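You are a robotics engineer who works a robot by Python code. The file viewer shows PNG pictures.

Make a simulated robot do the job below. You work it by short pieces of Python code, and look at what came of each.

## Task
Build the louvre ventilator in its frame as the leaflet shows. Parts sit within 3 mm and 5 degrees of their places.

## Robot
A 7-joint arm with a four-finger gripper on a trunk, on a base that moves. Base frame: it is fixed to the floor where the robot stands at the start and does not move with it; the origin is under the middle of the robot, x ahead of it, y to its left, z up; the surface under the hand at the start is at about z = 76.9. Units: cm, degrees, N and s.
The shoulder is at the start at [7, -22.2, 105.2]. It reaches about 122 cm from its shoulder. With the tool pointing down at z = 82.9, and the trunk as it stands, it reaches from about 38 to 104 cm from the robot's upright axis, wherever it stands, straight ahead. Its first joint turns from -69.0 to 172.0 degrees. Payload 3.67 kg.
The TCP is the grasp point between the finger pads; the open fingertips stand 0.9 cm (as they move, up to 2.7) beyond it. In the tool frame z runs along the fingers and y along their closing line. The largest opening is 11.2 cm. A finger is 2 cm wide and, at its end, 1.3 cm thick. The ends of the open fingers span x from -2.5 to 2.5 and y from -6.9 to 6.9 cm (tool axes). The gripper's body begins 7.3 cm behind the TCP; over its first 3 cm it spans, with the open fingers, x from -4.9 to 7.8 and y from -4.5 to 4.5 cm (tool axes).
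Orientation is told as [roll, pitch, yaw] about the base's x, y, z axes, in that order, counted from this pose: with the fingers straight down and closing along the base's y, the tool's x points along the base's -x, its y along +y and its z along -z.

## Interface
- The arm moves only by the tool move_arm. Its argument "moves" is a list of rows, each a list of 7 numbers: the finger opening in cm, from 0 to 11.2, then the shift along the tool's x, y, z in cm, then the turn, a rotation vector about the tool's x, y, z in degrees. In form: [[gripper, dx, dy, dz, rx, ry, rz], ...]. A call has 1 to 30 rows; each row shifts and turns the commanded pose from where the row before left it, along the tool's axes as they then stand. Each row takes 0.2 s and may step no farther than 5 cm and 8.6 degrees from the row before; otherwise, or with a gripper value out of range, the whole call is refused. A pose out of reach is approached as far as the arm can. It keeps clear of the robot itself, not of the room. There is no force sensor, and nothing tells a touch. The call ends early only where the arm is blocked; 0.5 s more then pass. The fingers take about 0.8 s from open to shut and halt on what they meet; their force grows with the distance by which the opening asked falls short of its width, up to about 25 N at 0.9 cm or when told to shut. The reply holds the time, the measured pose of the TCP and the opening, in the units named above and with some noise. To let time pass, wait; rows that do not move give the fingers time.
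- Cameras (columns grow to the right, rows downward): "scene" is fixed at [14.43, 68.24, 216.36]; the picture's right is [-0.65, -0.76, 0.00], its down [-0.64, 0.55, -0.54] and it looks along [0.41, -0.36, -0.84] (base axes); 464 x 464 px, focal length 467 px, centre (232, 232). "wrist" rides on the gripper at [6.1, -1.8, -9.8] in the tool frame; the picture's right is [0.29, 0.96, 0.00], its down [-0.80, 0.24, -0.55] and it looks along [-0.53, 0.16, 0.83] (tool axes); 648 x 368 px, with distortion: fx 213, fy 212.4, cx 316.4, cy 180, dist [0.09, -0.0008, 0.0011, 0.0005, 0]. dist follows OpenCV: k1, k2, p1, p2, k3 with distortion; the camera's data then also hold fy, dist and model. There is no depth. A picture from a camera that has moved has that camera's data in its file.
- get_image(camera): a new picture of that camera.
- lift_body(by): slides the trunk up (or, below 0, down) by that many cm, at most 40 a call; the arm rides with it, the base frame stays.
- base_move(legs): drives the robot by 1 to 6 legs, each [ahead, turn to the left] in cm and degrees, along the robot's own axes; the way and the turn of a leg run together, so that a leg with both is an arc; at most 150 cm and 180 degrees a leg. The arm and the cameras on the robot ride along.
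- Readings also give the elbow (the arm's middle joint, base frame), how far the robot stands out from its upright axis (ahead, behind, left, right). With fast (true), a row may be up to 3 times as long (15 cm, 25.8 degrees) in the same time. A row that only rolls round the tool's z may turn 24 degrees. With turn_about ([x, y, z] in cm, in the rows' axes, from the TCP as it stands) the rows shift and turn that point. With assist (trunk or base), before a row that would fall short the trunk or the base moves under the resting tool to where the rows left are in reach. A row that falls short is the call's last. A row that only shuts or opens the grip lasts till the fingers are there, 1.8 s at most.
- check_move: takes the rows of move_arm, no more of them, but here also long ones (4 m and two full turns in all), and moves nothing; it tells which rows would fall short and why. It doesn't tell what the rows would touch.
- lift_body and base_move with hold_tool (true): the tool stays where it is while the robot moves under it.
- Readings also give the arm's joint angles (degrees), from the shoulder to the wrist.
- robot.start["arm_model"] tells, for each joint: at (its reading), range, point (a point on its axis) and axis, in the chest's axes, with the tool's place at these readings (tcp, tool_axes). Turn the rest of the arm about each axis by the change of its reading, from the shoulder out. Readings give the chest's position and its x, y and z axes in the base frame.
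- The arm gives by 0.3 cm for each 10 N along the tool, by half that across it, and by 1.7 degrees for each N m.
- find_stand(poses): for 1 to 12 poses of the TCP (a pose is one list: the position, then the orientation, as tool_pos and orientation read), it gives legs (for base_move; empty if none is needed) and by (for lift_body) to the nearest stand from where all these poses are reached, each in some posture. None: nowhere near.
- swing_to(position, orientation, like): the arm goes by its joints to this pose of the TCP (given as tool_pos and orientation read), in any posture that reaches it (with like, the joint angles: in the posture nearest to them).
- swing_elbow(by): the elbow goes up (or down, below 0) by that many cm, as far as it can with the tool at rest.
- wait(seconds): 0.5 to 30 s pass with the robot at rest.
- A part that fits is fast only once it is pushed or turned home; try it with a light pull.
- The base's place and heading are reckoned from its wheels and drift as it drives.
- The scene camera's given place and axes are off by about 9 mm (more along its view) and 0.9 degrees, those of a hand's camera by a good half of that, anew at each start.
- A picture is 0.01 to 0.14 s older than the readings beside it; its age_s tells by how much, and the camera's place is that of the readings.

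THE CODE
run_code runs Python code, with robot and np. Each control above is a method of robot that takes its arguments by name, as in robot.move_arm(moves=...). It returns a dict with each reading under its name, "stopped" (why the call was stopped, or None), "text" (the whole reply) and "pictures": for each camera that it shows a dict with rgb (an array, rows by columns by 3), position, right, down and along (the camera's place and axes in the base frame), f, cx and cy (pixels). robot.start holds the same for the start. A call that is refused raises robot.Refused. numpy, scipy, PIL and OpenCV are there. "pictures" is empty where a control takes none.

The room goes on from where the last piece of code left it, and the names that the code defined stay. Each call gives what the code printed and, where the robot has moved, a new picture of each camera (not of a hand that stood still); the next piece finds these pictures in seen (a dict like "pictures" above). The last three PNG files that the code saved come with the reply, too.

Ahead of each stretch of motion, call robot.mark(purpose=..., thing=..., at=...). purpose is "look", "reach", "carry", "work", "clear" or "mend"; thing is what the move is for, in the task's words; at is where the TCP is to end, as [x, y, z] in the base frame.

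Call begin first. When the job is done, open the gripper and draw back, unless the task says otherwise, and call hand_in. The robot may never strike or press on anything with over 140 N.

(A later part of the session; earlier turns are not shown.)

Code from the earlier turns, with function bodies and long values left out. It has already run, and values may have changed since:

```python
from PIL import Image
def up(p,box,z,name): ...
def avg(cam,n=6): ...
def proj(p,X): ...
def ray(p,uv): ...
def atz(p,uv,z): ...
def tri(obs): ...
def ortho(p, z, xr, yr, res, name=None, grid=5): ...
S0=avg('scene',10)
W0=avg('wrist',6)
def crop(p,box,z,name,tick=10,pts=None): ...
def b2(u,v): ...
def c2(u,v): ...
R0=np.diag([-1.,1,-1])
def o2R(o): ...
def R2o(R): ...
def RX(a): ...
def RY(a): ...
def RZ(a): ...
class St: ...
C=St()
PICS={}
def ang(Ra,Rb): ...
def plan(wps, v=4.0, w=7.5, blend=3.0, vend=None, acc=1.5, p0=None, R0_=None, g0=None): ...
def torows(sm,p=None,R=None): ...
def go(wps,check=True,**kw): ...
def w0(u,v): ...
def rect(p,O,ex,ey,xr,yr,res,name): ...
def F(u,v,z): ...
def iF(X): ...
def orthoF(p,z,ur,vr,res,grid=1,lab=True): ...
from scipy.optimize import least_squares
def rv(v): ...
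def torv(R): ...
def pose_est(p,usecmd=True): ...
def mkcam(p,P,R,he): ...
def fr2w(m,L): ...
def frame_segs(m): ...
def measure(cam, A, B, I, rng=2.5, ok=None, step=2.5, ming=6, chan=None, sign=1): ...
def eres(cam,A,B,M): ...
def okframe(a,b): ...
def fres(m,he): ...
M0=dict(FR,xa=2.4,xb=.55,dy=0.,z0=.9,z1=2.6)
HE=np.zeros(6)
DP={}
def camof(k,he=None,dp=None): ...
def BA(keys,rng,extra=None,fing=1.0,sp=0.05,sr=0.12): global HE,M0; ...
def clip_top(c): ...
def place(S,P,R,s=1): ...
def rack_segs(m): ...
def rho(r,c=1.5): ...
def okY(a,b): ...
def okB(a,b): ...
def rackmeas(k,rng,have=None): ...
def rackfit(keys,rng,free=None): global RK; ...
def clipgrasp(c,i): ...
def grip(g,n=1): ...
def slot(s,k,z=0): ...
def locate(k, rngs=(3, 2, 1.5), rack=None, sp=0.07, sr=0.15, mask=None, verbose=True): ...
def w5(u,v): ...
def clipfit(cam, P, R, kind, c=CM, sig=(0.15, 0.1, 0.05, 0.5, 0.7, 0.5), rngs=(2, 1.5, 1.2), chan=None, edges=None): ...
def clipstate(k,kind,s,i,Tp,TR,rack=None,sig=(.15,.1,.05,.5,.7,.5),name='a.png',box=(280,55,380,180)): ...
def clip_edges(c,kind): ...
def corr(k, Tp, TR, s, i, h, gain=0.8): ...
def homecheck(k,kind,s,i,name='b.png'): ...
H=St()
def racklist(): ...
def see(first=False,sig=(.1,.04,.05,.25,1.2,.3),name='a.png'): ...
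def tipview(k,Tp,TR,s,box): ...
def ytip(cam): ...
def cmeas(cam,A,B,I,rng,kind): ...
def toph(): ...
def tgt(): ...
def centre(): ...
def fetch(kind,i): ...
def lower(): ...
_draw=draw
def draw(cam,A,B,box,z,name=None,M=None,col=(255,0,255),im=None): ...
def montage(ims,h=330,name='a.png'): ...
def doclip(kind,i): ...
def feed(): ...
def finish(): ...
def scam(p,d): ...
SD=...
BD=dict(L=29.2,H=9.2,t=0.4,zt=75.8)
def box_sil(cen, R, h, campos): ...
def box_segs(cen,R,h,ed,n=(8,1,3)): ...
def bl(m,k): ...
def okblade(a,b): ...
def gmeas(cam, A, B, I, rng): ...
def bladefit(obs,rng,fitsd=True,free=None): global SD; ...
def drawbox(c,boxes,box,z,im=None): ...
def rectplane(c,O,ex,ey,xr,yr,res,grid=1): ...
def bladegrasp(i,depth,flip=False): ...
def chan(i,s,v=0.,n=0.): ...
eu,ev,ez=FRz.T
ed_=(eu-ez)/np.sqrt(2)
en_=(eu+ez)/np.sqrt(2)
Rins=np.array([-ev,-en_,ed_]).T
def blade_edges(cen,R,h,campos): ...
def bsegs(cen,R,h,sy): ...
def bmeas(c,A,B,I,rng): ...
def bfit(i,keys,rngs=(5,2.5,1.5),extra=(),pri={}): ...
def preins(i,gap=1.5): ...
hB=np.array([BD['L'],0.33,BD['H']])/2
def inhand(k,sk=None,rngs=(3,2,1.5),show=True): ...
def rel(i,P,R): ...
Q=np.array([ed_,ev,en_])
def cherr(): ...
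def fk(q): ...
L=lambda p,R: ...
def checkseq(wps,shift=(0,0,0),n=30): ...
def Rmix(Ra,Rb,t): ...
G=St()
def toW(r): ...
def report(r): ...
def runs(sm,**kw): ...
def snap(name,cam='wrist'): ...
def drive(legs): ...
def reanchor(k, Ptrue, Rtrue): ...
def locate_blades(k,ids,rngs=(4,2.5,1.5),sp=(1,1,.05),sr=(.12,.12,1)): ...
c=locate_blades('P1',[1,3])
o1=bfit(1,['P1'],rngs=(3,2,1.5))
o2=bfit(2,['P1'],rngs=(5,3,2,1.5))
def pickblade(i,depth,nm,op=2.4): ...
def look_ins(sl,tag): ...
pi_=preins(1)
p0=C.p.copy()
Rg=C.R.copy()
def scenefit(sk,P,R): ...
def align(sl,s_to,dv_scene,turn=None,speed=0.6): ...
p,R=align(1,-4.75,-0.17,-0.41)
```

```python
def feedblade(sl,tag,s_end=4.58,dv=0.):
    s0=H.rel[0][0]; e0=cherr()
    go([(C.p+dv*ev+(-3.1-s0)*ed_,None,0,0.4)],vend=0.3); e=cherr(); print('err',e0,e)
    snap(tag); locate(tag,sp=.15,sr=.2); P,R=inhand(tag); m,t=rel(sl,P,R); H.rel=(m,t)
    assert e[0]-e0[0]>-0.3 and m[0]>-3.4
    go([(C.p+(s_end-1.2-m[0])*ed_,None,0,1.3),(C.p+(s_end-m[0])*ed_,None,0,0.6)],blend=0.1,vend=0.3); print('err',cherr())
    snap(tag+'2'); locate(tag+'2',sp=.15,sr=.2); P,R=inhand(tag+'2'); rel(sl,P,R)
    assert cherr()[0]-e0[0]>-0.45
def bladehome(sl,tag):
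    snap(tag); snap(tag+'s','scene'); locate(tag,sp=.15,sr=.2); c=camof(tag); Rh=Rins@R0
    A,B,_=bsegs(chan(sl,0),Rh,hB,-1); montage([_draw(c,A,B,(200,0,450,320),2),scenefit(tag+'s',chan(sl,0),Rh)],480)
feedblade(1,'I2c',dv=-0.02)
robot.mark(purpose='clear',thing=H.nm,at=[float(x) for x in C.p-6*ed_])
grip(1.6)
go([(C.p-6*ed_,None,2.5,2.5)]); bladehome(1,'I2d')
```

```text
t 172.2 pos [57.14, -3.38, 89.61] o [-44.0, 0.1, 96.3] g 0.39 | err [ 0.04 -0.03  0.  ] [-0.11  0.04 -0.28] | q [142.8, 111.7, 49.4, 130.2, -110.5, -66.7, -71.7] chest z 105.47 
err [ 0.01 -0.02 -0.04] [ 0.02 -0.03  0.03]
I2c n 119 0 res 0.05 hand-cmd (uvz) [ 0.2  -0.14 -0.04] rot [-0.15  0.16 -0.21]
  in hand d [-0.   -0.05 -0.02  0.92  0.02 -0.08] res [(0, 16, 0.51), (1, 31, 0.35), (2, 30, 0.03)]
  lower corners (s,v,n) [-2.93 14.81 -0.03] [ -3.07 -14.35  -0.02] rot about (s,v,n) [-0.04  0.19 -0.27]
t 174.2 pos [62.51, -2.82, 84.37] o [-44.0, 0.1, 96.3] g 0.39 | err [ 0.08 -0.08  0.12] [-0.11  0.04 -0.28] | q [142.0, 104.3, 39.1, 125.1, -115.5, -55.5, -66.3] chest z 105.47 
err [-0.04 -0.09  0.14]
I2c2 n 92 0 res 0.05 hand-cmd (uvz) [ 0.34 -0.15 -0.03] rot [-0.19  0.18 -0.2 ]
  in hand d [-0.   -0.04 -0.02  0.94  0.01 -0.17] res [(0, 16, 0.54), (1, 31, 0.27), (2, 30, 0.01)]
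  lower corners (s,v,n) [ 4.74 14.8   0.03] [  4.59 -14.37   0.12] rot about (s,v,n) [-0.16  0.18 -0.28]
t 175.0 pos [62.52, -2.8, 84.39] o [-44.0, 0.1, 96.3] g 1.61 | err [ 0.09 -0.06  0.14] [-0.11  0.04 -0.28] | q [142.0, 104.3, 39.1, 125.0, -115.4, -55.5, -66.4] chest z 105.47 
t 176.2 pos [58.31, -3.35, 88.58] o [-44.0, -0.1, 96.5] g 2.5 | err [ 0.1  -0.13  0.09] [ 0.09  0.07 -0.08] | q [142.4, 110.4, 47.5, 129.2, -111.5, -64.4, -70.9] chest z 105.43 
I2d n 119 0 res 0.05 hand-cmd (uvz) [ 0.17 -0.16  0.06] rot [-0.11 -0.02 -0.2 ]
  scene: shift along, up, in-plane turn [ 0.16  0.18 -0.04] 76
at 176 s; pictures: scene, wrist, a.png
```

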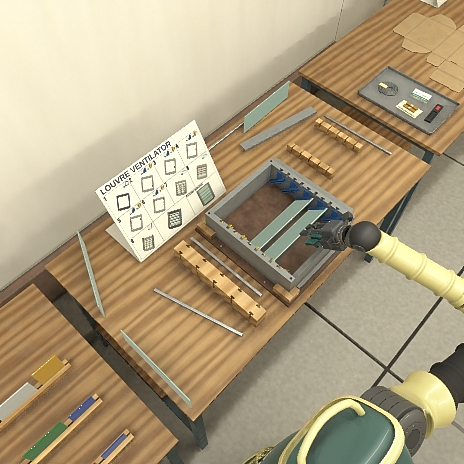

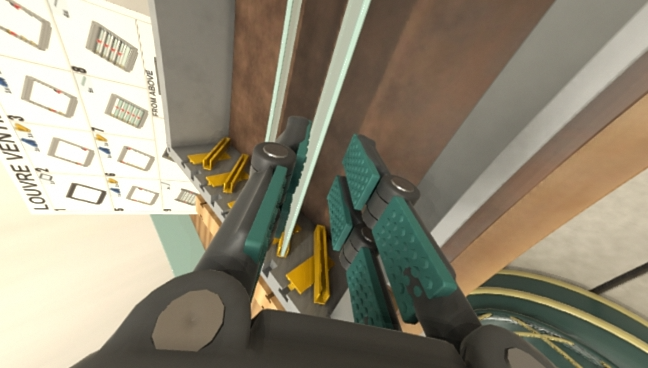

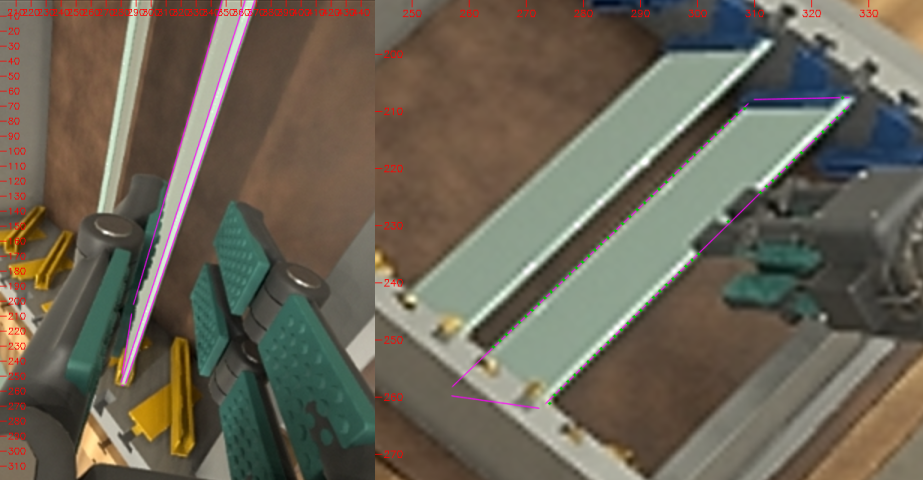

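```python
C.p=C.p+F(0.18,-0.17,0); G.t=G.t+F(0.13,-0.10,0)
pg,Rg=bladegrasp(2,1.7); robot.mark(purpose='reach',thing='blade (outer left)',at=[float(x) for x in pg])
ph=pg+Rg@[7.5,-0.5,-8.5]
go([(C.p-2*ed_+[0,0,3],None,3,3),(np.array([65,20,98]),Rmix(Rg,Rins,.6),4,4.8),(ph+[0,-3,2],Rg,5,4),(ph,Rg,5,2)],blend=4,w=7)
snap('L2b'); o=bfit(2,['L2b'],rngs=(5,3,2,1.5))
montage([_draw(*o[0][:3],(320,15,380,75),8,M=o[0][3]),_draw(*o[0][:3],(250,0,420,320),2,M=o[0][3])],480)
```

```text
t 180.7 pos [50.74, 58.21, 94.33] o [-0.4, 0.1, 6.9] g 5.0 | err [-0.05  0.02 -0.05] [-0.41  0.05  0.2 ] | q [128.4, 20.5, 66.4, 123.3, -62.3, -65.7, 82.4] chest z 105.01 
{'x2': 58.286, 'y2': 59.425, 'a2': 6.494}
   [(0, 71, 0.15), (1, 73, 0.15), (3, 1, -0.77), (4, 2, -0.03), (5, 1, -0.02)]
at 181 s; pictures: scene, wrist, a.png
```

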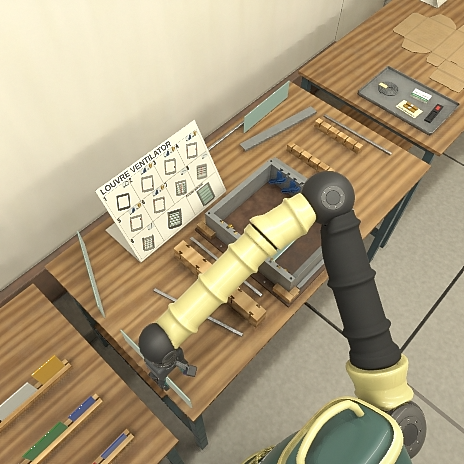

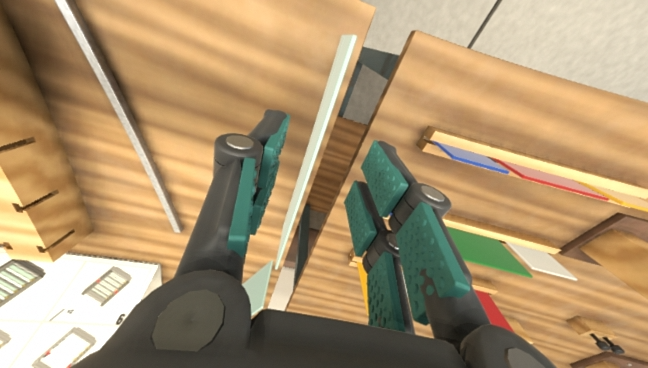

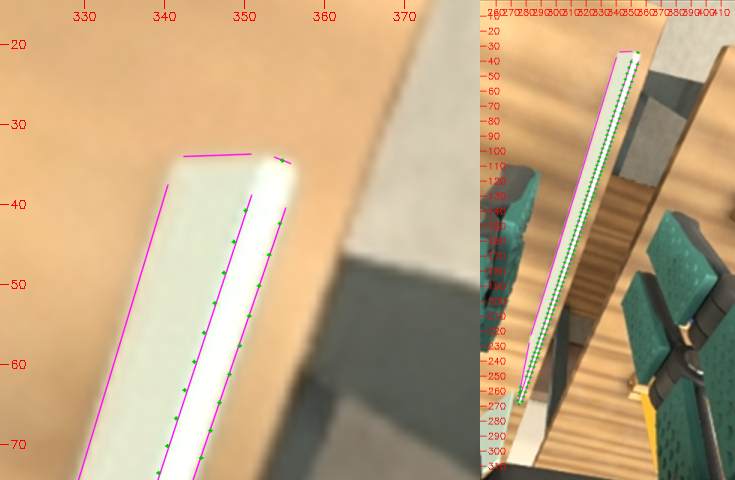

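```python
ims=[rectplane(camof(k),fr2w(M0,[0,0,-2.5]),eu,-ev,(-22,-14),(-16,-4),0.025) for k in ('B1b','W7','I2a','I2d','I3a')]
Image.fromarray(np.hstack(ims)).save('b.png')
pickblade(2,1.7,'blade (outer left)')
pi_=preins(0,1.8)+0.1*en_; robot.mark(purpose='carry',thing=H.nm,at=[float(x) for x in chan(0,-3.5)-Rins@H.bp]); p0=C.p.copy(); Rg=C.R.copy()
go([(p0+[0,0,3],Rg,0,1.8),(p0+[0,0,14],Rg,0,3.5),(np.array([65,18,99.5]),Rmix(Rg,Rins,.55),0,4.5),(pi_+[0.5,0,4],Rins,0,3.2),(pi_,Rins,0,1.2)],blend=4,w=6,vend=0.4,acc=1.0)
print(C.last['elbow']); look_ins(0,'I1a')
```

```text
t 182.4 pos [58.27, 59.49, 85.81] o [-0.1, 0.2, 6.6] g 2.34 | err [-0.02  0.06 -0.07] [-0.12  0.19  0.11] | q [120.4, 17.1, 60.9, 115.0, -68.8, -62.4, 78.7] chest z 105.02 
blade centre in hand [ 0.01 -0.    5.42] yaw [-0.05 -0.08  0.05]
edge residual px [-2.26, 2.32]
t 183.2 pos [58.25, 59.49, 85.84] o [-0.1, 0.1, 6.7] g 0.39 | err [-0.04  0.06 -0.04] [-0.11  0.09  0.21] | q [120.4, 17.2, 60.9, 115.1, -68.8, -62.4, 78.6] chest z 105.02 
t 189.2 pos [48.42, -4.79, 92.34] o [-44.8, 0.1, 96.4] g 0.39 | err [-0.05 -0.04 -0.08] [-0.12  0.19 -0.18] | q [142.9, 123.4, 61.3, 136.5, -105.1, -77.6, -79.1] chest z 105.3 
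[ -7.2 -16.7  83.5]
I1a n 101 0 res 0.07 hand-cmd (uvz) [0.05 0.02 0.05] rot [-0.19  0.28 -0.16]
  in hand d [ 0.   -0.02 -0.01 -0.33  0.01  0.02] res [(0, 18, 0.2), (1, 33, 0.15), (2, 32, -0.03)]
  lower corners (s,v,n) [-5.98 14.56  0.11] [ -6.11 -14.61   0.11] rot about (s,v,n) [ 0.    0.62 -0.25]
  scene: shift along, up, in-plane turn [-0.08  0.3  -0.3 ] 94
at 189 s; pictures: scene, wrist, b.png, a.png
```

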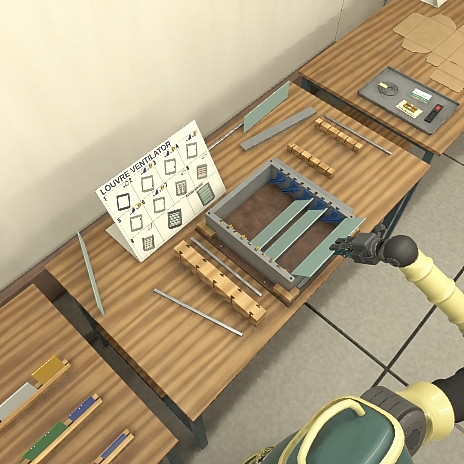

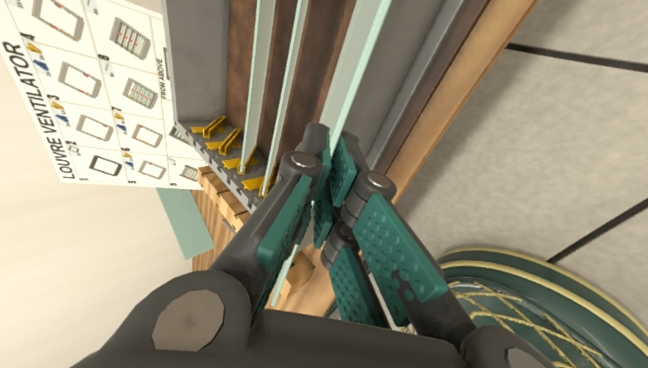

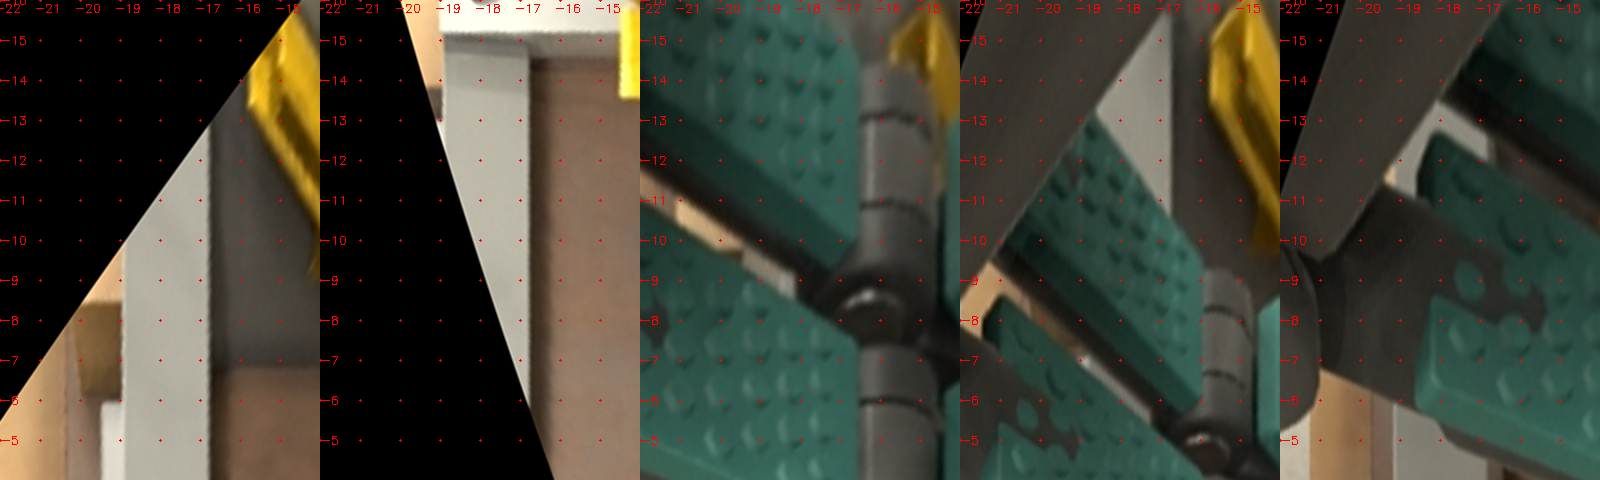

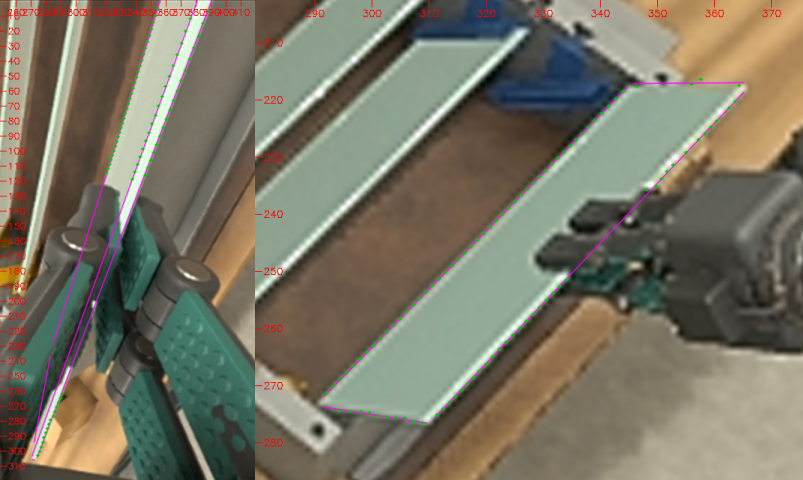

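```python
p,R=align(0,-4.75,-0.10,-0.3)
go([(p,R,0,0.5)],vend=0.3); look_ins(0,'I1b'); Image.open('a.png').save('b.png')
m=H.rel[0]; tot=m[1]+H.sc[0]; print('v total',tot); assert abs(tot-0.04)<0.15 and abs(m[2])<0.12
feedblade(0,'I1c',s_end=1.1,dv=0.5*(0.04-tot))
robot.mark(purpose='clear',thing=H.nm,at=[float(x) for x in C.p])
grip(1.0); report(robot.wait(seconds=0.5)); bladehome(0,'I1d')
```

```text
align rot [-0.   -0.62 -0.  ] shift [ 1.3   0.13 -0.09]
t 190.1 pos [49.22, -4.51, 91.38] o [-45.6, 0.1, 96.4] g 0.39 | err [-0.01  0.02  0.02] [-0.1   0.   -0.18] | q [142.8, 123.6, 59.3, 136.4, -106.8, -75.1, -79.0] chest z 105.3 
I1b n 105 0 res 0.06 hand-cmd (uvz) [0.03 0.01 0.08] rot [-0.17  0.06 -0.17]
  in hand d [ 0.   -0.02 -0.   -0.37  0.    0.01] res [(0, 18, 0.15), (1, 32, 0.13), (2, 32, -0.01)]
  lower corners (s,v,n) [-4.72 14.68  0.06] [ -4.84 -14.49   0.06] rot about (s,v,n) [ 0.   -0.18 -0.24]
  scene: shift along, up, in-plane turn [-0.1   0.13 -0.26] 92
v total -0.0037452304311521023
t 191.4 pos [50.41, -4.41, 90.3] o [-45.6, 0.1, 96.4] g 0.39 | err [ 0.01 -0.04  0.13] [-0.1   0.   -0.18] | q [142.5, 122.8, 57.1, 135.7, -108.3, -73.1, -78.5] chest z 105.3 
err [-0.02  0.02  0.01] [-0.09 -0.04  0.09]
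I1c n 107 0 res 0.06 hand-cmd (uvz) [-0.05 -0.11  0.14] rot [-0.15 -0.08 -0.1 ]
  in hand d [ 0.   -0.   -0.01 -0.42  0.   -0.02] res [(0, 18, 0.19), (1, 32, 0.1), (2, 32, -0.02)]
  lower corners (s,v,n) [-3.15 14.59  0.04] [ -3.24 -14.57   0.07] rot about (s,v,n) [-0.06 -0.27 -0.19]
t 192.8 pos [53.39, -4.09, 87.35] o [-45.7, 0.1, 96.4] g 0.39 | err [-0.03 -0.06  0.22] [-0.09 -0.1  -0.18] | q [143.2, 120.5, 50.9, 133.5, -112.0, -68.6, -76.9] chest z 105.06 
err [-0.18 -0.06  0.13]
I1c2 n 115 0 res 0.07 hand-cmd (uvz) [ 0.06 -0.03  0.17] rot [-0.13 -0.16 -0.13]
  in hand d [ 0.    0.02 -0.01 -0.58  0.01 -0.1 ] res [(0, 18, 0.43), (1, 32, 0.16), (2, 32, 0.04)]
  lower corners (s,v,n) [ 1.19 14.67  0.11] [  1.09 -14.49   0.16] rot about (s,v,n) [-0.1  -0.19 -0.19]
t 193.7 pos [53.43, -4.18, 87.32] o [-46.0, 0.1, 96.3] g 0.96 | err [ 0.01 -0.15  0.19] [-0.06 -0.39 -0.28] | q [143.2, 120.5, 50.8, 133.5, -112.2, -68.3, -76.8] chest z 105.05 
t 194.2 pos [53.42, -4.18, 87.32] o [-46.0, 0.1, 96.3] g 0.96 | err [-0.   -0.15  0.19] [-0.06 -0.39 -0.28] | q [143.2, 120.5, 50.8, 133.5, -112.2, -68.3, -76.8] chest z 105.05 
I1d n 112 0 res 0.07 hand-cmd (uvz) [-0.01 -0.07  0.16] rot [-0.13 -0.35 -0.12]
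  scene: shift along, up, in-plane turn [ 0.09  0.14 -0.02] 76
at 194 s; pictures: scene, wrist, b.png, a.png
```

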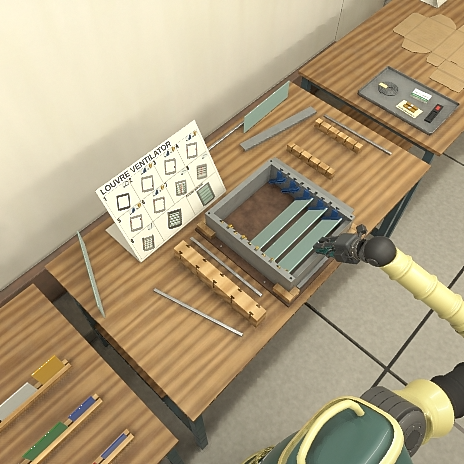

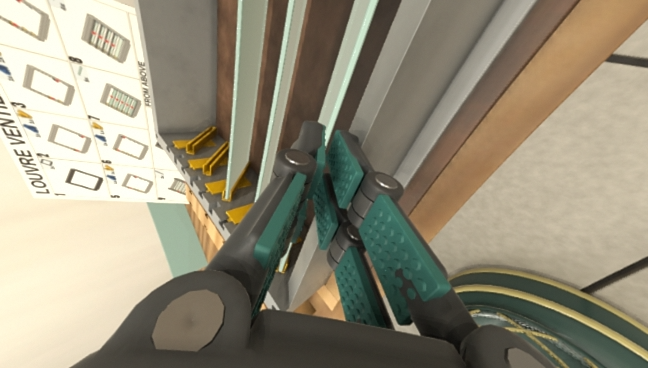

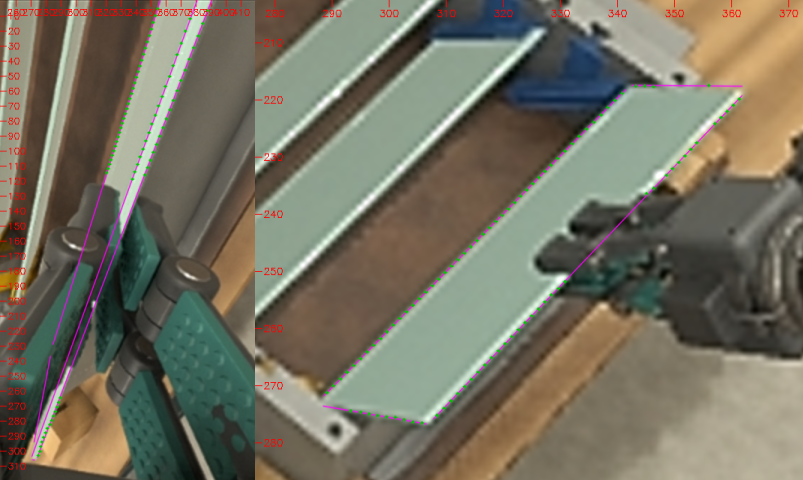

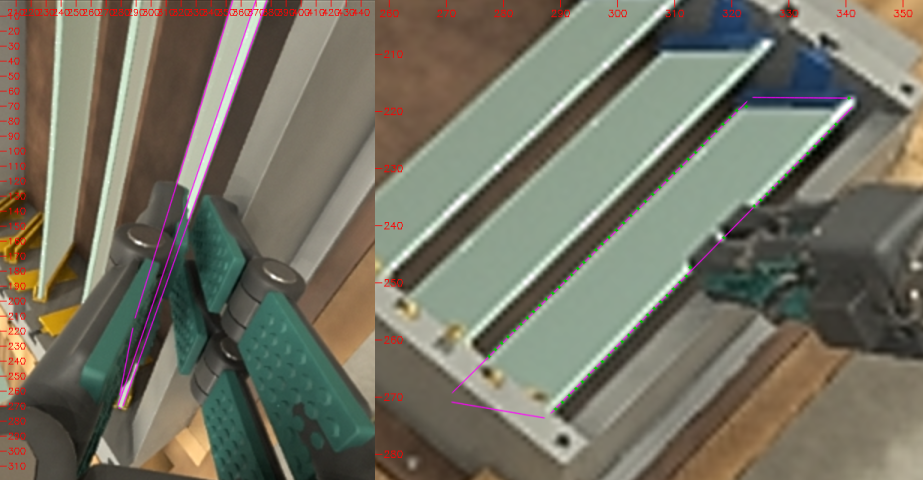

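```python
c0=mkcam(W0,np.zeros(3),np.eye(3),HE)
def atx(uv,x): d=ray(c0,uv); return c0['position']+d*(x-c0['position'][0])/d[0]
print('open 2.4: knuckle',atx((401,184.5),2.55),'its rim',atx((418.5,192),2.45),'link',[atx(u,2.3) for u in ((440,258),(455,280),(480,325))])
print('shut 0.4: knuckle',atx((378,179),2.55),'its rim',atx((395,187),2.45),'link',[atx(u,2.3) for u in ((447,280),(478,322))])
pg,Rg=bladegrasp(3,2.6); robot.mark(purpose='reach',thing='blade (far left)',at=[float(x) for x in pg])
ph=pg+Rg@[7.5,-0.5,-8.7]
go([(C.p-3*ed_+[0,0,3],None,2,2.5),(np.array([66,20,99]),Rmix(Rg,Rins,.6),4,4.8),(ph+[-3,-3,2],Rg,5,4.5),(ph,Rg,5,2)],blend=4,w=7)
print(C.last['elbow']); snap('L3b'); o=bfit(3,['L3b'],rngs=(7,5,3,2,1.5))
montage([_draw(*o[0][:3],(320,15,380,75),8,M=o[0][3]),_draw(*o[0][:3],(250,0,420,320),2,M=o[0][3])],480)
```

```text
open 2.4: knuckle [ 2.55  2.56 -2.21] its rim [ 2.45  3.36 -2.26] link [array([ 2.3 ,  2.69, -5.41]), array([ 2.3 ,  2.75, -6.02]), array([ 2.3 ,  2.69, -6.99])]
shut 0.4: knuckle [ 2.55  1.55 -2.26] its rim [ 2.45  2.3  -2.36] link [array([ 2.3 ,  2.5 , -6.08]), array([ 2.3 ,  2.69, -6.94])]
t 199.5 pos [89.72, 59.91, 93.71] o [0.1, 0.1, -18.2] g 4.98 | err [-0.04  0.12  0.03] [ 0.13  0.06 -0.2 ] | q [110.6, 7.1, 64.5, 63.1, -61.1, -80.4, 67.3] chest z 105.34 
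[ 56.3  26.  121.9]
{'x3': 96.972, 'y3': 57.748, 'a3': -17.74}
   [(0, 72, -0.06), (1, 72, 0.01), (4, 6, -0.32), (5, 1, -0.0)]
at 199 s; pictures: scene, wrist, a.png
```

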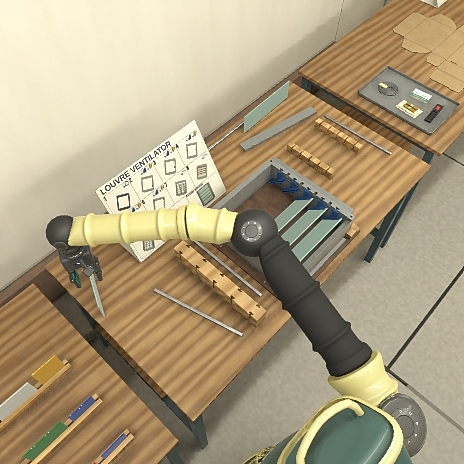

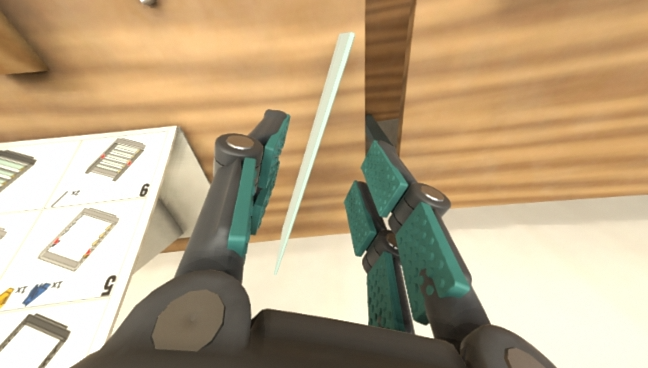

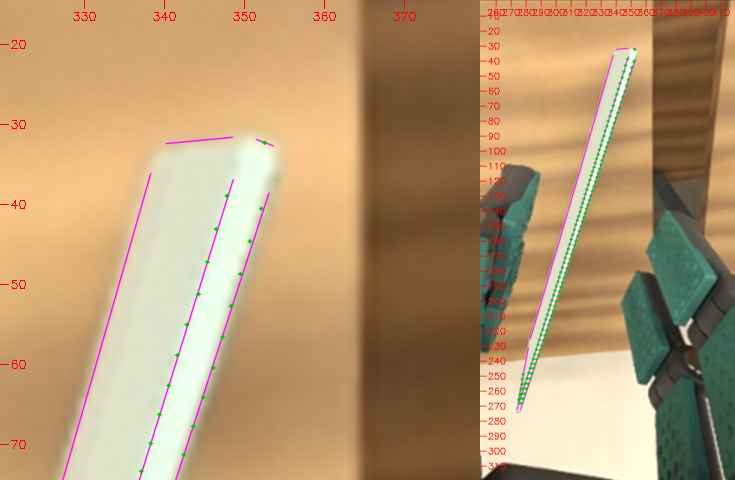

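```python
pickblade(3,2.6,'blade (far left)')
pi_=preins(3,1.6); robot.mark(purpose='carry',thing=H.nm,at=[float(x) for x in chan(3,0)-Rins@H.bp]); p0=C.p.copy(); Rg=C.R.copy()
go([(p0+[0,0,3],Rg,0,1.8),(p0+[-2,0,13.5],Rg,0,3.5),(np.array([80,50,99.5]),Rmix(Rg,Rins,.27),0,4),(np.array([68,20,98.5]),Rmix(Rg,Rins,.75),0,4.5),(pi_-4*ed_+[0,0,1],Rins,0,3.5),(pi_,Rins,0,1.3)],blend=4,w=6,vend=0.4,acc=1.0)
print(C.last['elbow']); look_ins(3,'I4a')
```

```text
t 201.5 pos [96.97, 57.81, 84.7] o [-0.2, -0.1, -17.8] g 2.44 | err [-0.    0.06 -0.28] [-0.22 -0.03 -0.06] | q [102.0, 2.2, 62.1, 47.0, -62.3, -79.3, 57.2] chest z 105.17 
blade centre in hand [-0.03 -0.03  4.43] yaw [-0.09  0.03 -0.05]
edge residual px []
Traceback (most recent call last):
  File "code77", line 2, in <module>
    pickblade(3,2.6,'blade (far left)')
    ~~~~~~~~~^^^^^^^^^^^^^^^^^^^^^^^^^^
  File "code70", line 9, in pickblade
    H.im0=_draw(c,A,B,(260,0,420,320),2); assert abs(rr[0]-rr[-1])/2<4.5
                                                     ~~^^^
IndexError: list index out of range
at 201 s; pictures: scene, wrist
```

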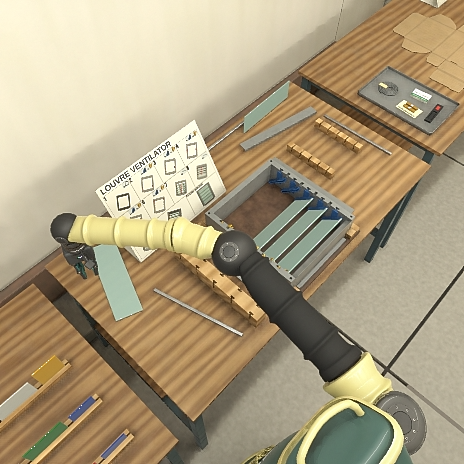

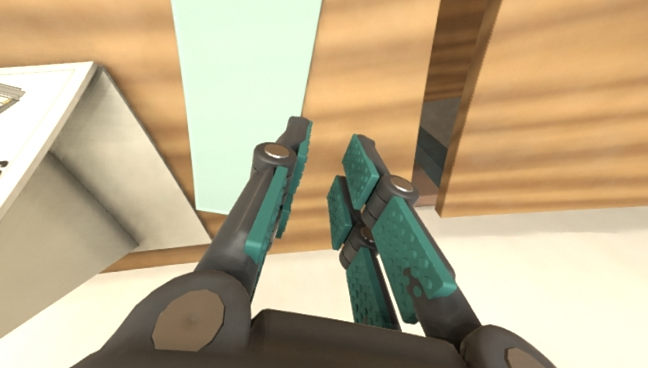

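```python
SF=snap('SF','scene'); c=camof('L3g'); sc=scam(SF,SD)
hF=np.array([29.2,9.0,0.38])/2
def flat(x): return np.array([x[0],x[1],75.95+0.19]),RZ(x[2]),hF
def flatsegs(x):
    cen,R,h=flat(x); S=[]; xs=np.linspace(-14.3,14.3,11)
    for e in (1,-1):
        S+=[([a,e*4.5,.15],[b,e*4.5,.15],[0,-e,0]) for a,b in zip(xs[:-1],xs[1:])]+[([e*14.6,-4.2,.15],[e*14.6,0,.15],[-e,0,0]),([e*14.6,0,.15],[e*14.6,4.2,.15],[-e,0,0])]
    return place(np.array(S,float),cen,R)
x=np.array([95.5,53.2,-17.7])
print([atz(c,u,76.3) for u in ((172,2),(196,208),(322,2),(303,115))],[atz(sc,u,76.3) for u in ((115.5,320),(142,311),(96,247))])
a,b=atz(c,(172,2),76.3),atz(c,(196,208),76.3); an=np.degrees(np.arctan2(*(b-a)[1::-1])); x=np.r_[(b+RZ(an)@[-14.6,4.5,0])[:2],an]
for rng in (5,3,2):
    A,B,I=flatsegs(x); Ms=[(cc,measure(cc,A,B,I,rng*k,okblade,chan=[-1,1,0],ming=2.5,step=2),s) for cc,k,s in ((c,1,.5),(sc,.6,.6))]
    x=least_squares(lambda x:np.concatenate([rho(eres(cc,*flatsegs(x)[:2],M)/s) for cc,M,s in Ms]),x).x
A,B,I=flatsegs(x); print(x,[(len(M),np.round(np.median(np.abs(eres(cc,A,B,M))),2)) for cc,M,s in Ms]); XF=x
dif=np.abs(SF['rgb'].astype(int)-S0['rgb']).clip(0,85).astype(np.uint8)*3
montage([_draw(c,A,B,(60,0,360,260),2.4,M=Ms[0][1]),_draw(sc,A,B,(70,215,170,330),6,M=Ms[1][1]),crop(dif,(80,110,240,280),4,None)],600)
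```

```text
[array([88.84, 48.74, 76.3 ]), array([105.61,  44.42,  76.3 ]), array([88.75, 57.99, 76.3 ]), array([95.63, 56.42, 76.3 ])] [array([79.94, 60.18, 76.3 ]), array([77.11, 52.07, 76.3 ]), array([106.94,  50.82,  76.3 ])]
[ 92.78  52.28 -14.44] [(103, np.float64(0.05)), (66, np.float64(0.18))]
at 201 s; pictures: a.png
```

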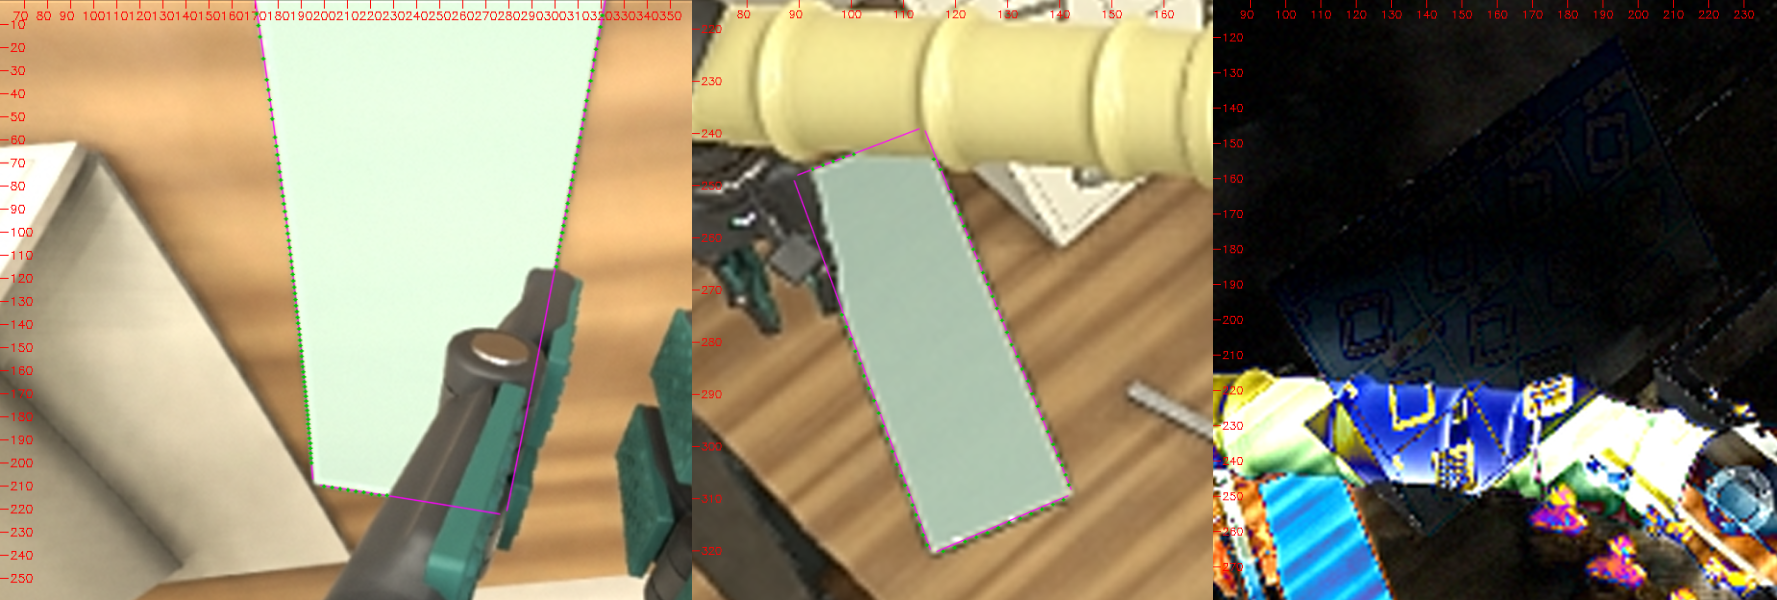

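```python
def tipcorner(k,guess):
    rgb=PICS[k]['rgb'].astype(float); m=(rgb[...,1]-rgb[...,0]>12)&(rgb[...,2]-rgb[...,0]>5)&(rgb[...,0]<150)
    ys,xs=np.nonzero(m); s=(np.abs(xs-guess[0])<7)&(np.abs(ys-guess[1])<7); j=np.argmin(ys[s]+0.35*xs[s]); return xs[s][j],ys[s][j]
D=[]
for k,g,u in (('W0',11.19,(435,167.8)),('L4a',8.0,(402,151.5)),('P1',5.98,(384,143.5)),('L2b',5.0,(375.5,141)),('W4',2.37,(353,133.7))):
    t=tipcorner(k,u); X=atx(np.array(t)-[.3,.4],2.445); d=ray(c0,np.array(t)-[.3,.4]); Y=c0['position']+d*(g/2+.04-c0['position'][1])/d[1]; print(k,g,t,X,Y); D.append((g,Y[2]))
Rfl=np.array([-ev,-ed_,-en_]).T; print(np.linalg.det(Rfl),R2o(Rfl))
Rg=RZ(XF[2])@R0; pg=np.array([XF[0],XF[1],77.6])
def flatpose(s_b): return chan(3,s_b-4.5)+1.35*en_
for dz in (0,15):
    sh=np.array([0,0,dz]); w=[(pg+[0,0,6],Rg),(pg,Rg),(pg+[0,0,16],Rg),(np.array([78,48,97]),Rmix(Rg,Rfl,.27)),(np.array([70,20,98]),Rmix(Rg,Rfl,.75)),(flatpose(-6)+[0,0,4],Rfl),(flatpose(-6),Rfl),(flatpose(1.5),Rfl),(flatpose(1.5)+7*en_,Rfl)]
    print(dz,checkseq(w,sh))
print(flatpose(-6),flatpose(1.5))
```

```text
W0 11.19 (np.int64(435), np.int64(169)) [2.44 5.62 0.74] [2.44 5.64 0.76]
L4a 8.0 (np.int64(399), np.int64(152)) [2.44 3.91 1.81] [2.36 4.04 2.05]
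P1 5.98 (np.int64(383), np.int64(144)) [2.44 3.09 2.4 ] [2.49 3.03 2.27]
L2b 5.0 (np.int64(375), np.int64(141)) [2.45 2.61 2.52] [2.5  2.54 2.35]
W4 2.37 (np.int64(353), np.int64(135)) [2.45 1.21 2.46] [2.43 1.23 2.5 ]
1.0 [45.    0.   96.58]
0 every row is in reach
15 every row is in reach
[71.63 -2.09 89.46] [76.9  -1.48 84.16]
at 201 s; pictures: scene, wrist
```

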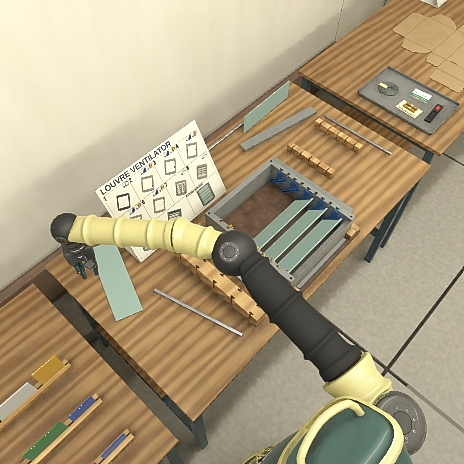

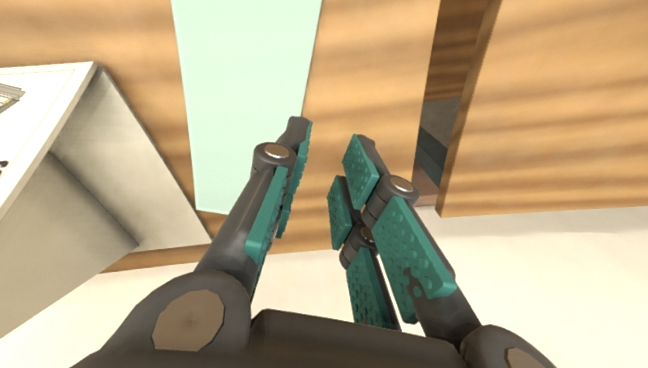

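```python
pg=np.array([XF[0],XF[1],77.68]); robot.mark(purpose='mend',thing='blade (far left)',at=[float(x) for x in pg])
go([(pg+[0,0,4.5],Rg,10.0,1.5),(pg+[0,0,1.6],Rg,10.0,0.8)],blend=2,vend=0.3,acc=0.5)
snap('Fa')
def flatfit(keys,x,extra=True,rngs=(6,3,2)):
    # x: centre x, y, yaw, top z, half width
    def segs(x):
        S=[]; xs=np.linspace(-14.3,14.3,21)
        for e in (1,-1):
            S+=[([a,e*x[4],0],[b,e*x[4],0],[0,-e,0]) for a,b in zip(xs[:-1],xs[1:])]+[([e*14.6,-4.2,0],[e*14.6,0,0],[-e,0,0]),([e*14.6,0,0],[e*14.6,4.2,0],[-e,0,0])]
        return place(np.array(S,float),np.array([x[0],x[1],x[3]]),RZ(x[2]))
    cs=[camof(k) for k in keys]; x0=x.copy()
    for rng in rngs:
        A,B,I=segs(x); Ms=[measure(c,A,B,I,rng,okblade,chan=[-1,1,0],ming=2.5,step=2) for c in cs]
        x=least_squares(lambda x:np.concatenate([rho(eres(c,*segs(x)[:2],M)/.4) for c,M in zip(cs,Ms)]+[(x-x0)/[.3,.3,1,.2,.03]]),x).x
    A,B,I=segs(x); print(x,[(len(M),np.round(np.median(np.abs(eres(c,A,B,M))),2)) for c,M in zip(cs,Ms)])
    return x,_draw(cs[-1],A,B,(150,0,560,330),1.8,M=Ms[-1])
xf,im=flatfit(['Fa'],np.r_[XF,76.3,4.49]); Image.fromarray(im).save('a.png'); c=camof('Fa'); print(c['P'],c['R'].T@(np.array([xf[0],xf[1],xf[3]])-c['P']))
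```

```text
t 204.0 pos [92.69, 52.27, 79.31] o [-0.1, -0.2, -14.5] g 9.98 | err [-0.09 -0.01  0.03] [-0.15 -0.17 -0.06] | q [102.5, 11.4, 60.3, 63.3, -66.1, -72.2, 59.6] chest z 105.15 
[ 92.71  52.36 -14.41  76.34   4.5 ] [(267, np.float64(0.03))]
[92.73 52.3  79.24] [0.05 0.06 2.9 ]
at 204 s; pictures: scene, wrist, a.png
```

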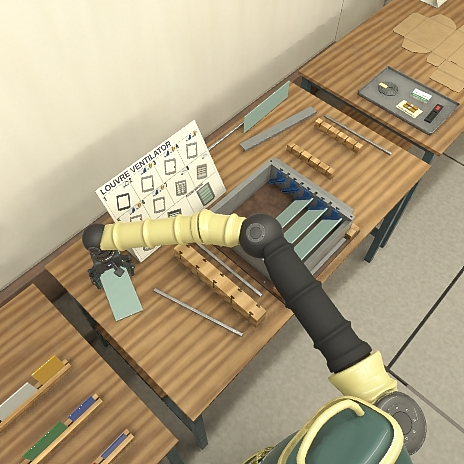

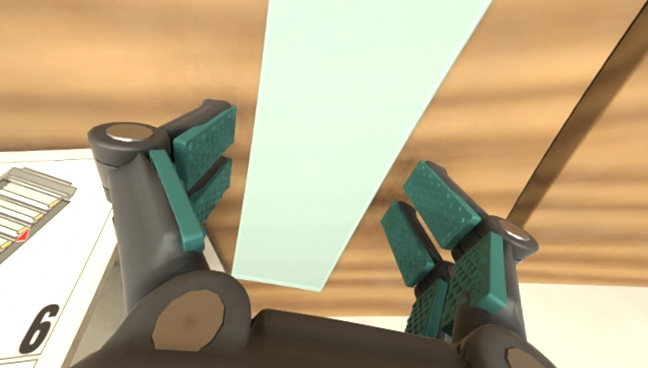

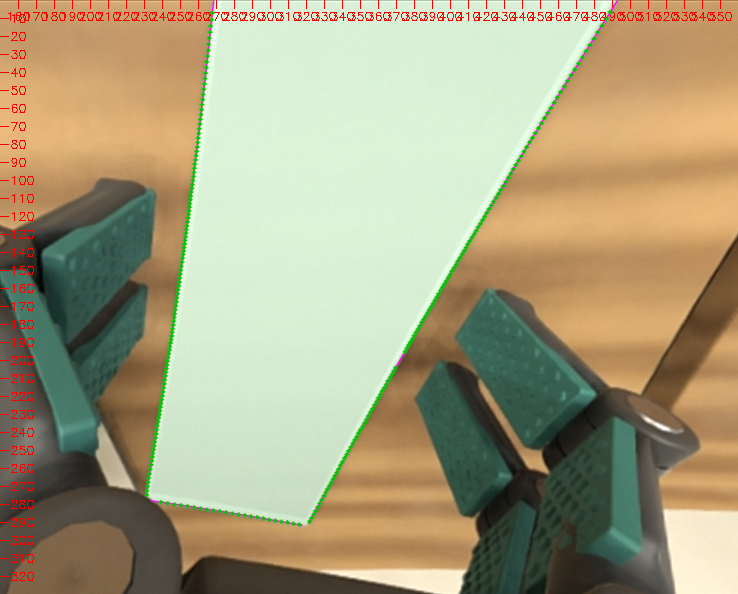

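```python
go([(C.p+C.R@[0.03,0.06,0]+[0,0,-1.52],None,9.7,0.5)],vend=0.25)
grip(9.2); r=grip(8.0); snap('Fb')
assert 8.5<r['gripper_width']<9.1
go([(C.p+[0,0,1.5],None,8.0,0.5)],vend=0.3); snap('Fc')
xf2,im=flatfit(['Fc'],xf+[0,0,0,1.45,0]); c=camof('Fc'); print(c['R'].T@(np.array([xf2[0],xf2[1],xf2[3]])-c['P']))
montage([crop(PICS['Fc'],(190,80,280,240),4,None),crop(PICS['Fc'],(360,140,470,270),4,None),im],520)
```

```text
t 205.1 pos [92.65, 52.33, 77.65] o [-0.1, -0.1, -14.5] g 9.73 | err [-0.11 -0.01 -0.11] [-0.12 -0.07 -0.06] | q [101.7, 11.1, 59.7, 63.1, -66.1, -71.2, 59.6] chest z 105.15 
t 206.2 pos [92.69, 52.39, 77.64] o [0.0, -0.1, -14.5] g 9.21 | err [-0.07  0.05 -0.12] [-0.02 -0.1  -0.06] | q [101.8, 11.1, 59.7, 63.0, -66.0, -71.3, 59.6] chest z 105.15 
t 207.0 pos [92.59, 52.42, 77.79] o [0.0, 0.0, -14.5] g 8.98 | err [-0.17  0.08  0.03] [ 0.    0.   -0.06] | q [101.8, 11.1, 59.7, 62.9, -65.9, -71.4, 59.4] chest z 105.15 
t 208.2 pos [92.59, 52.41, 79.21] o [0.0, 0.0, -14.5] g 8.98 | err [-0.17  0.07 -0.05] [ 0.    0.   -0.06] | q [102.8, 11.2, 59.6, 63.2, -65.2, -72.0, 59.3] chest z 105.15 
[ 92.75  52.33 -14.47  77.69   4.49] [(197, np.float64(0.03))]
[-0.01 -0.02  1.52]
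at 208 s; pictures: scene, wrist, a.png
```

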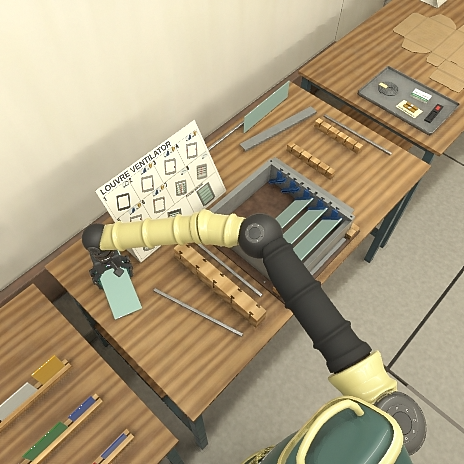

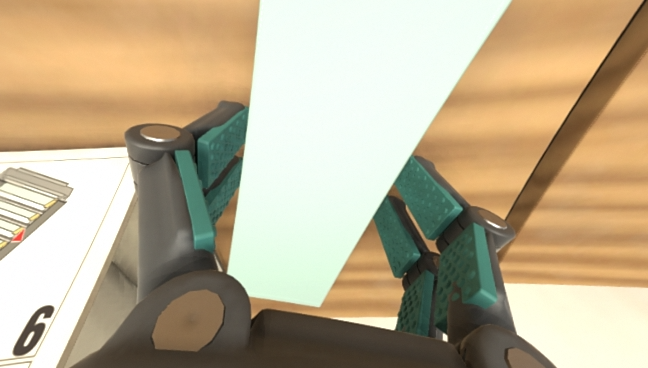

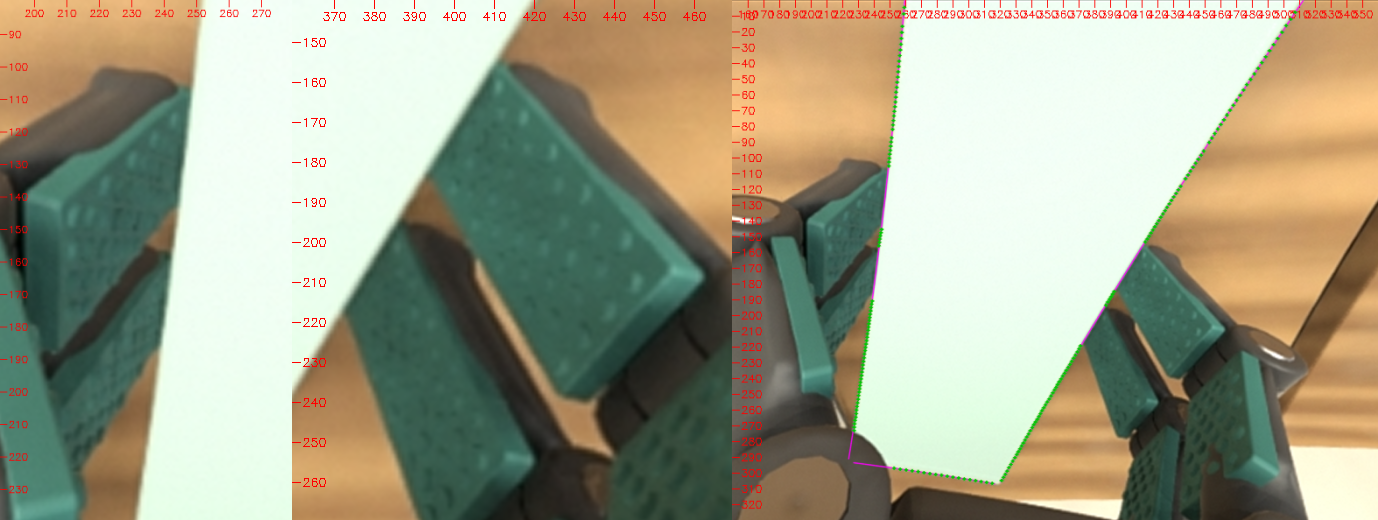

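```python
hF=np.array([14.6,4.49,0.19])
def fsegs(P,R):
    S=[]; xs=np.linspace(-14.3,14.3,21)
    for e in (1,-1):
        S+=[([a,e*hF[1],0],[b,e*hF[1],0],[0,-e,0]) for a,b in zip(xs[:-1],xs[1:])]+[([e*14.6,-4.2,0],[e*14.6,0,0],[-e,0,0]),([e*14.6,0,0],[e*14.6,4.2,0],[-e,0,0])]
    return place(np.array(S,float),P,R)
H.fd=np.array([0,-.02,1.52,0,0,0.])
def flathand(k,rngs=(4,2,1.5)):
    c=camof(k); d=H.fd.copy(); pose=lambda d:(c['P']+c['R']@d[:3],c['R']@rv(d[3:])@R0)
    for rng in rngs:
        A,B,I=fsegs(*pose(d)); M=measure(c,A,B,I,rng,lambda a,b:a[1]>a[0]+3 and a[1]>120 and b[1]<a[1]-25,chan=[0,.4,.6],ming=5,step=2)
        d=least_squares(lambda d:np.r_[rho(eres(c,*fsegs(*pose(d))[:2],M)/.4),(d-H.fd)/[.2,.1,.2,.3,1,1]],d).x
    A,B,I=fsegs(*pose(d)); print('  flat in hand',np.round(d,3),len(M),np.round(np.median(np.abs(eres(c,A,B,M))),2)); H.im=_draw(c,A,B,(150,0,560,330),1.5,M=M)
    P,R=pose(d); return P-0.17*R[:,2],R,d
flathand('Fc'); report(robot.wait(seconds=2.0)); snap('Fd'); flathand('Fd');
```

```text
flat in hand [-0.04 -0.01  1.56 -0.01 -0.07  0.02] 266 0.05
t 210.2 pos [92.68, 52.3, 79.1] o [0.0, 0.0, -14.5] g 8.98 | err [-0.08 -0.04 -0.16] [ 0.    0.   -0.06] | q [102.7, 11.1, 59.6, 63.1, -65.2, -72.0, 59.3] chest z 105.15 
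  flat in hand [-0.04 -0.01  1.56 -0.01 -0.08  0.02] 265 0.06
at 210 s; pictures: scene, wrist
```

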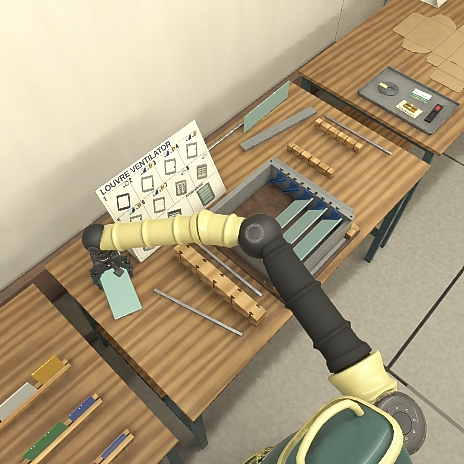

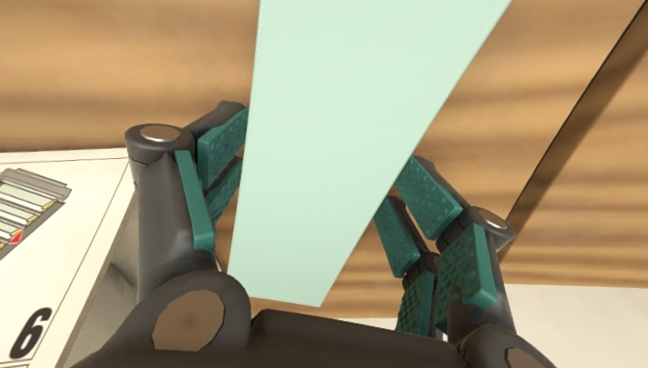

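```python
H.fd=np.array([-.04,-.01,1.56,0,-.07,0.02])
def flatpose(s_b): return chan(3,s_b-4.5)-Rfl@(H.fd[:3]+[0,0,.17])
Rg=C.R.copy(); p0=C.p.copy(); pi_=flatpose(-8.2)
robot.mark(purpose='carry',thing='blade (far left)',at=[float(x) for x in flatpose(1.5)])
go([(np.array([82,56,86]),RZ(-4)@R0,8.0,2.0),(np.array([72,48,93]),RZ(28)@R0,8.0,2.6),(np.array([68,20,95.5]),Rmix(RZ(70)@R0,Rfl,.35),8.0,3),(pi_-2.5*ed_+[0,0,1],Rfl,8.0,2.6),(pi_,Rfl,8.0,1.0)],blend=5,w=4.5,vend=0.35,acc=0.5)
print(C.last['elbow'])
def look_flat(tag):
    snap(tag); snap(tag+'s','scene'); M=locate(tag,rngs=(4,3,2,1.5),sp=0.15,sr=0.2); P,R,d=flathand(tag)
    Rb=np.array([R[:,0],-R[:,2],R[:,1]]).T
    if Rb[:,2]@ed_>0: Rb=Rb@RX(180)
    H.rel=rel(3,P,Rb); H.k=tag; A,B,_=frame_segs(M0)
    montage([_draw(camof(tag),A,B,(0,0,648,368),1.6,M=M),scenefit(tag+'s',P,Rb)],560)
look_flat('Fe')
```

```text
t 217.2 pos [68.17, 11.02, 94.9] o [27.5, 2.5, 86.4] g 8.98 | err [-0.06 -0.05 -0.03] [0.03 0.08 0.16] | q [120.6, 54.2, 56.8, 92.9, -58.5, -105.4, -52.2] chest z 105.19 
t 219.7 pos [70.1, -2.21, 91.28] o [45.1, 0.0, 96.8] g 8.98 | err [-0.25  0.07 -0.01] [-0.01  0.1   0.22] | q [127.5, 36.9, 17.3, 74.2, -43.9, -105.6, -91.9] chest z 105.16 
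[ 42.5  -1.7 128.2]
Fe n 0 0 res None hand-cmd (uvz) [-0.05  0.05 -0.05] rot [0.02 0.05 0.1 ]
  flat in hand [-0.01  0.05  1.61 -0.02 -0.29  0.14] 231 0.03
  lower corners (s,v,n) [-8.29 14.6  -0.07] [ -8.32 -14.57  -0.19] rot about (s,v,n) [ 0.24  0.06 -0.06]
  scene: shift along, up, in-plane turn [-0.23 -0.1  -1.3 ] 68
at 220 s; pictures: scene, wrist, a.png
```

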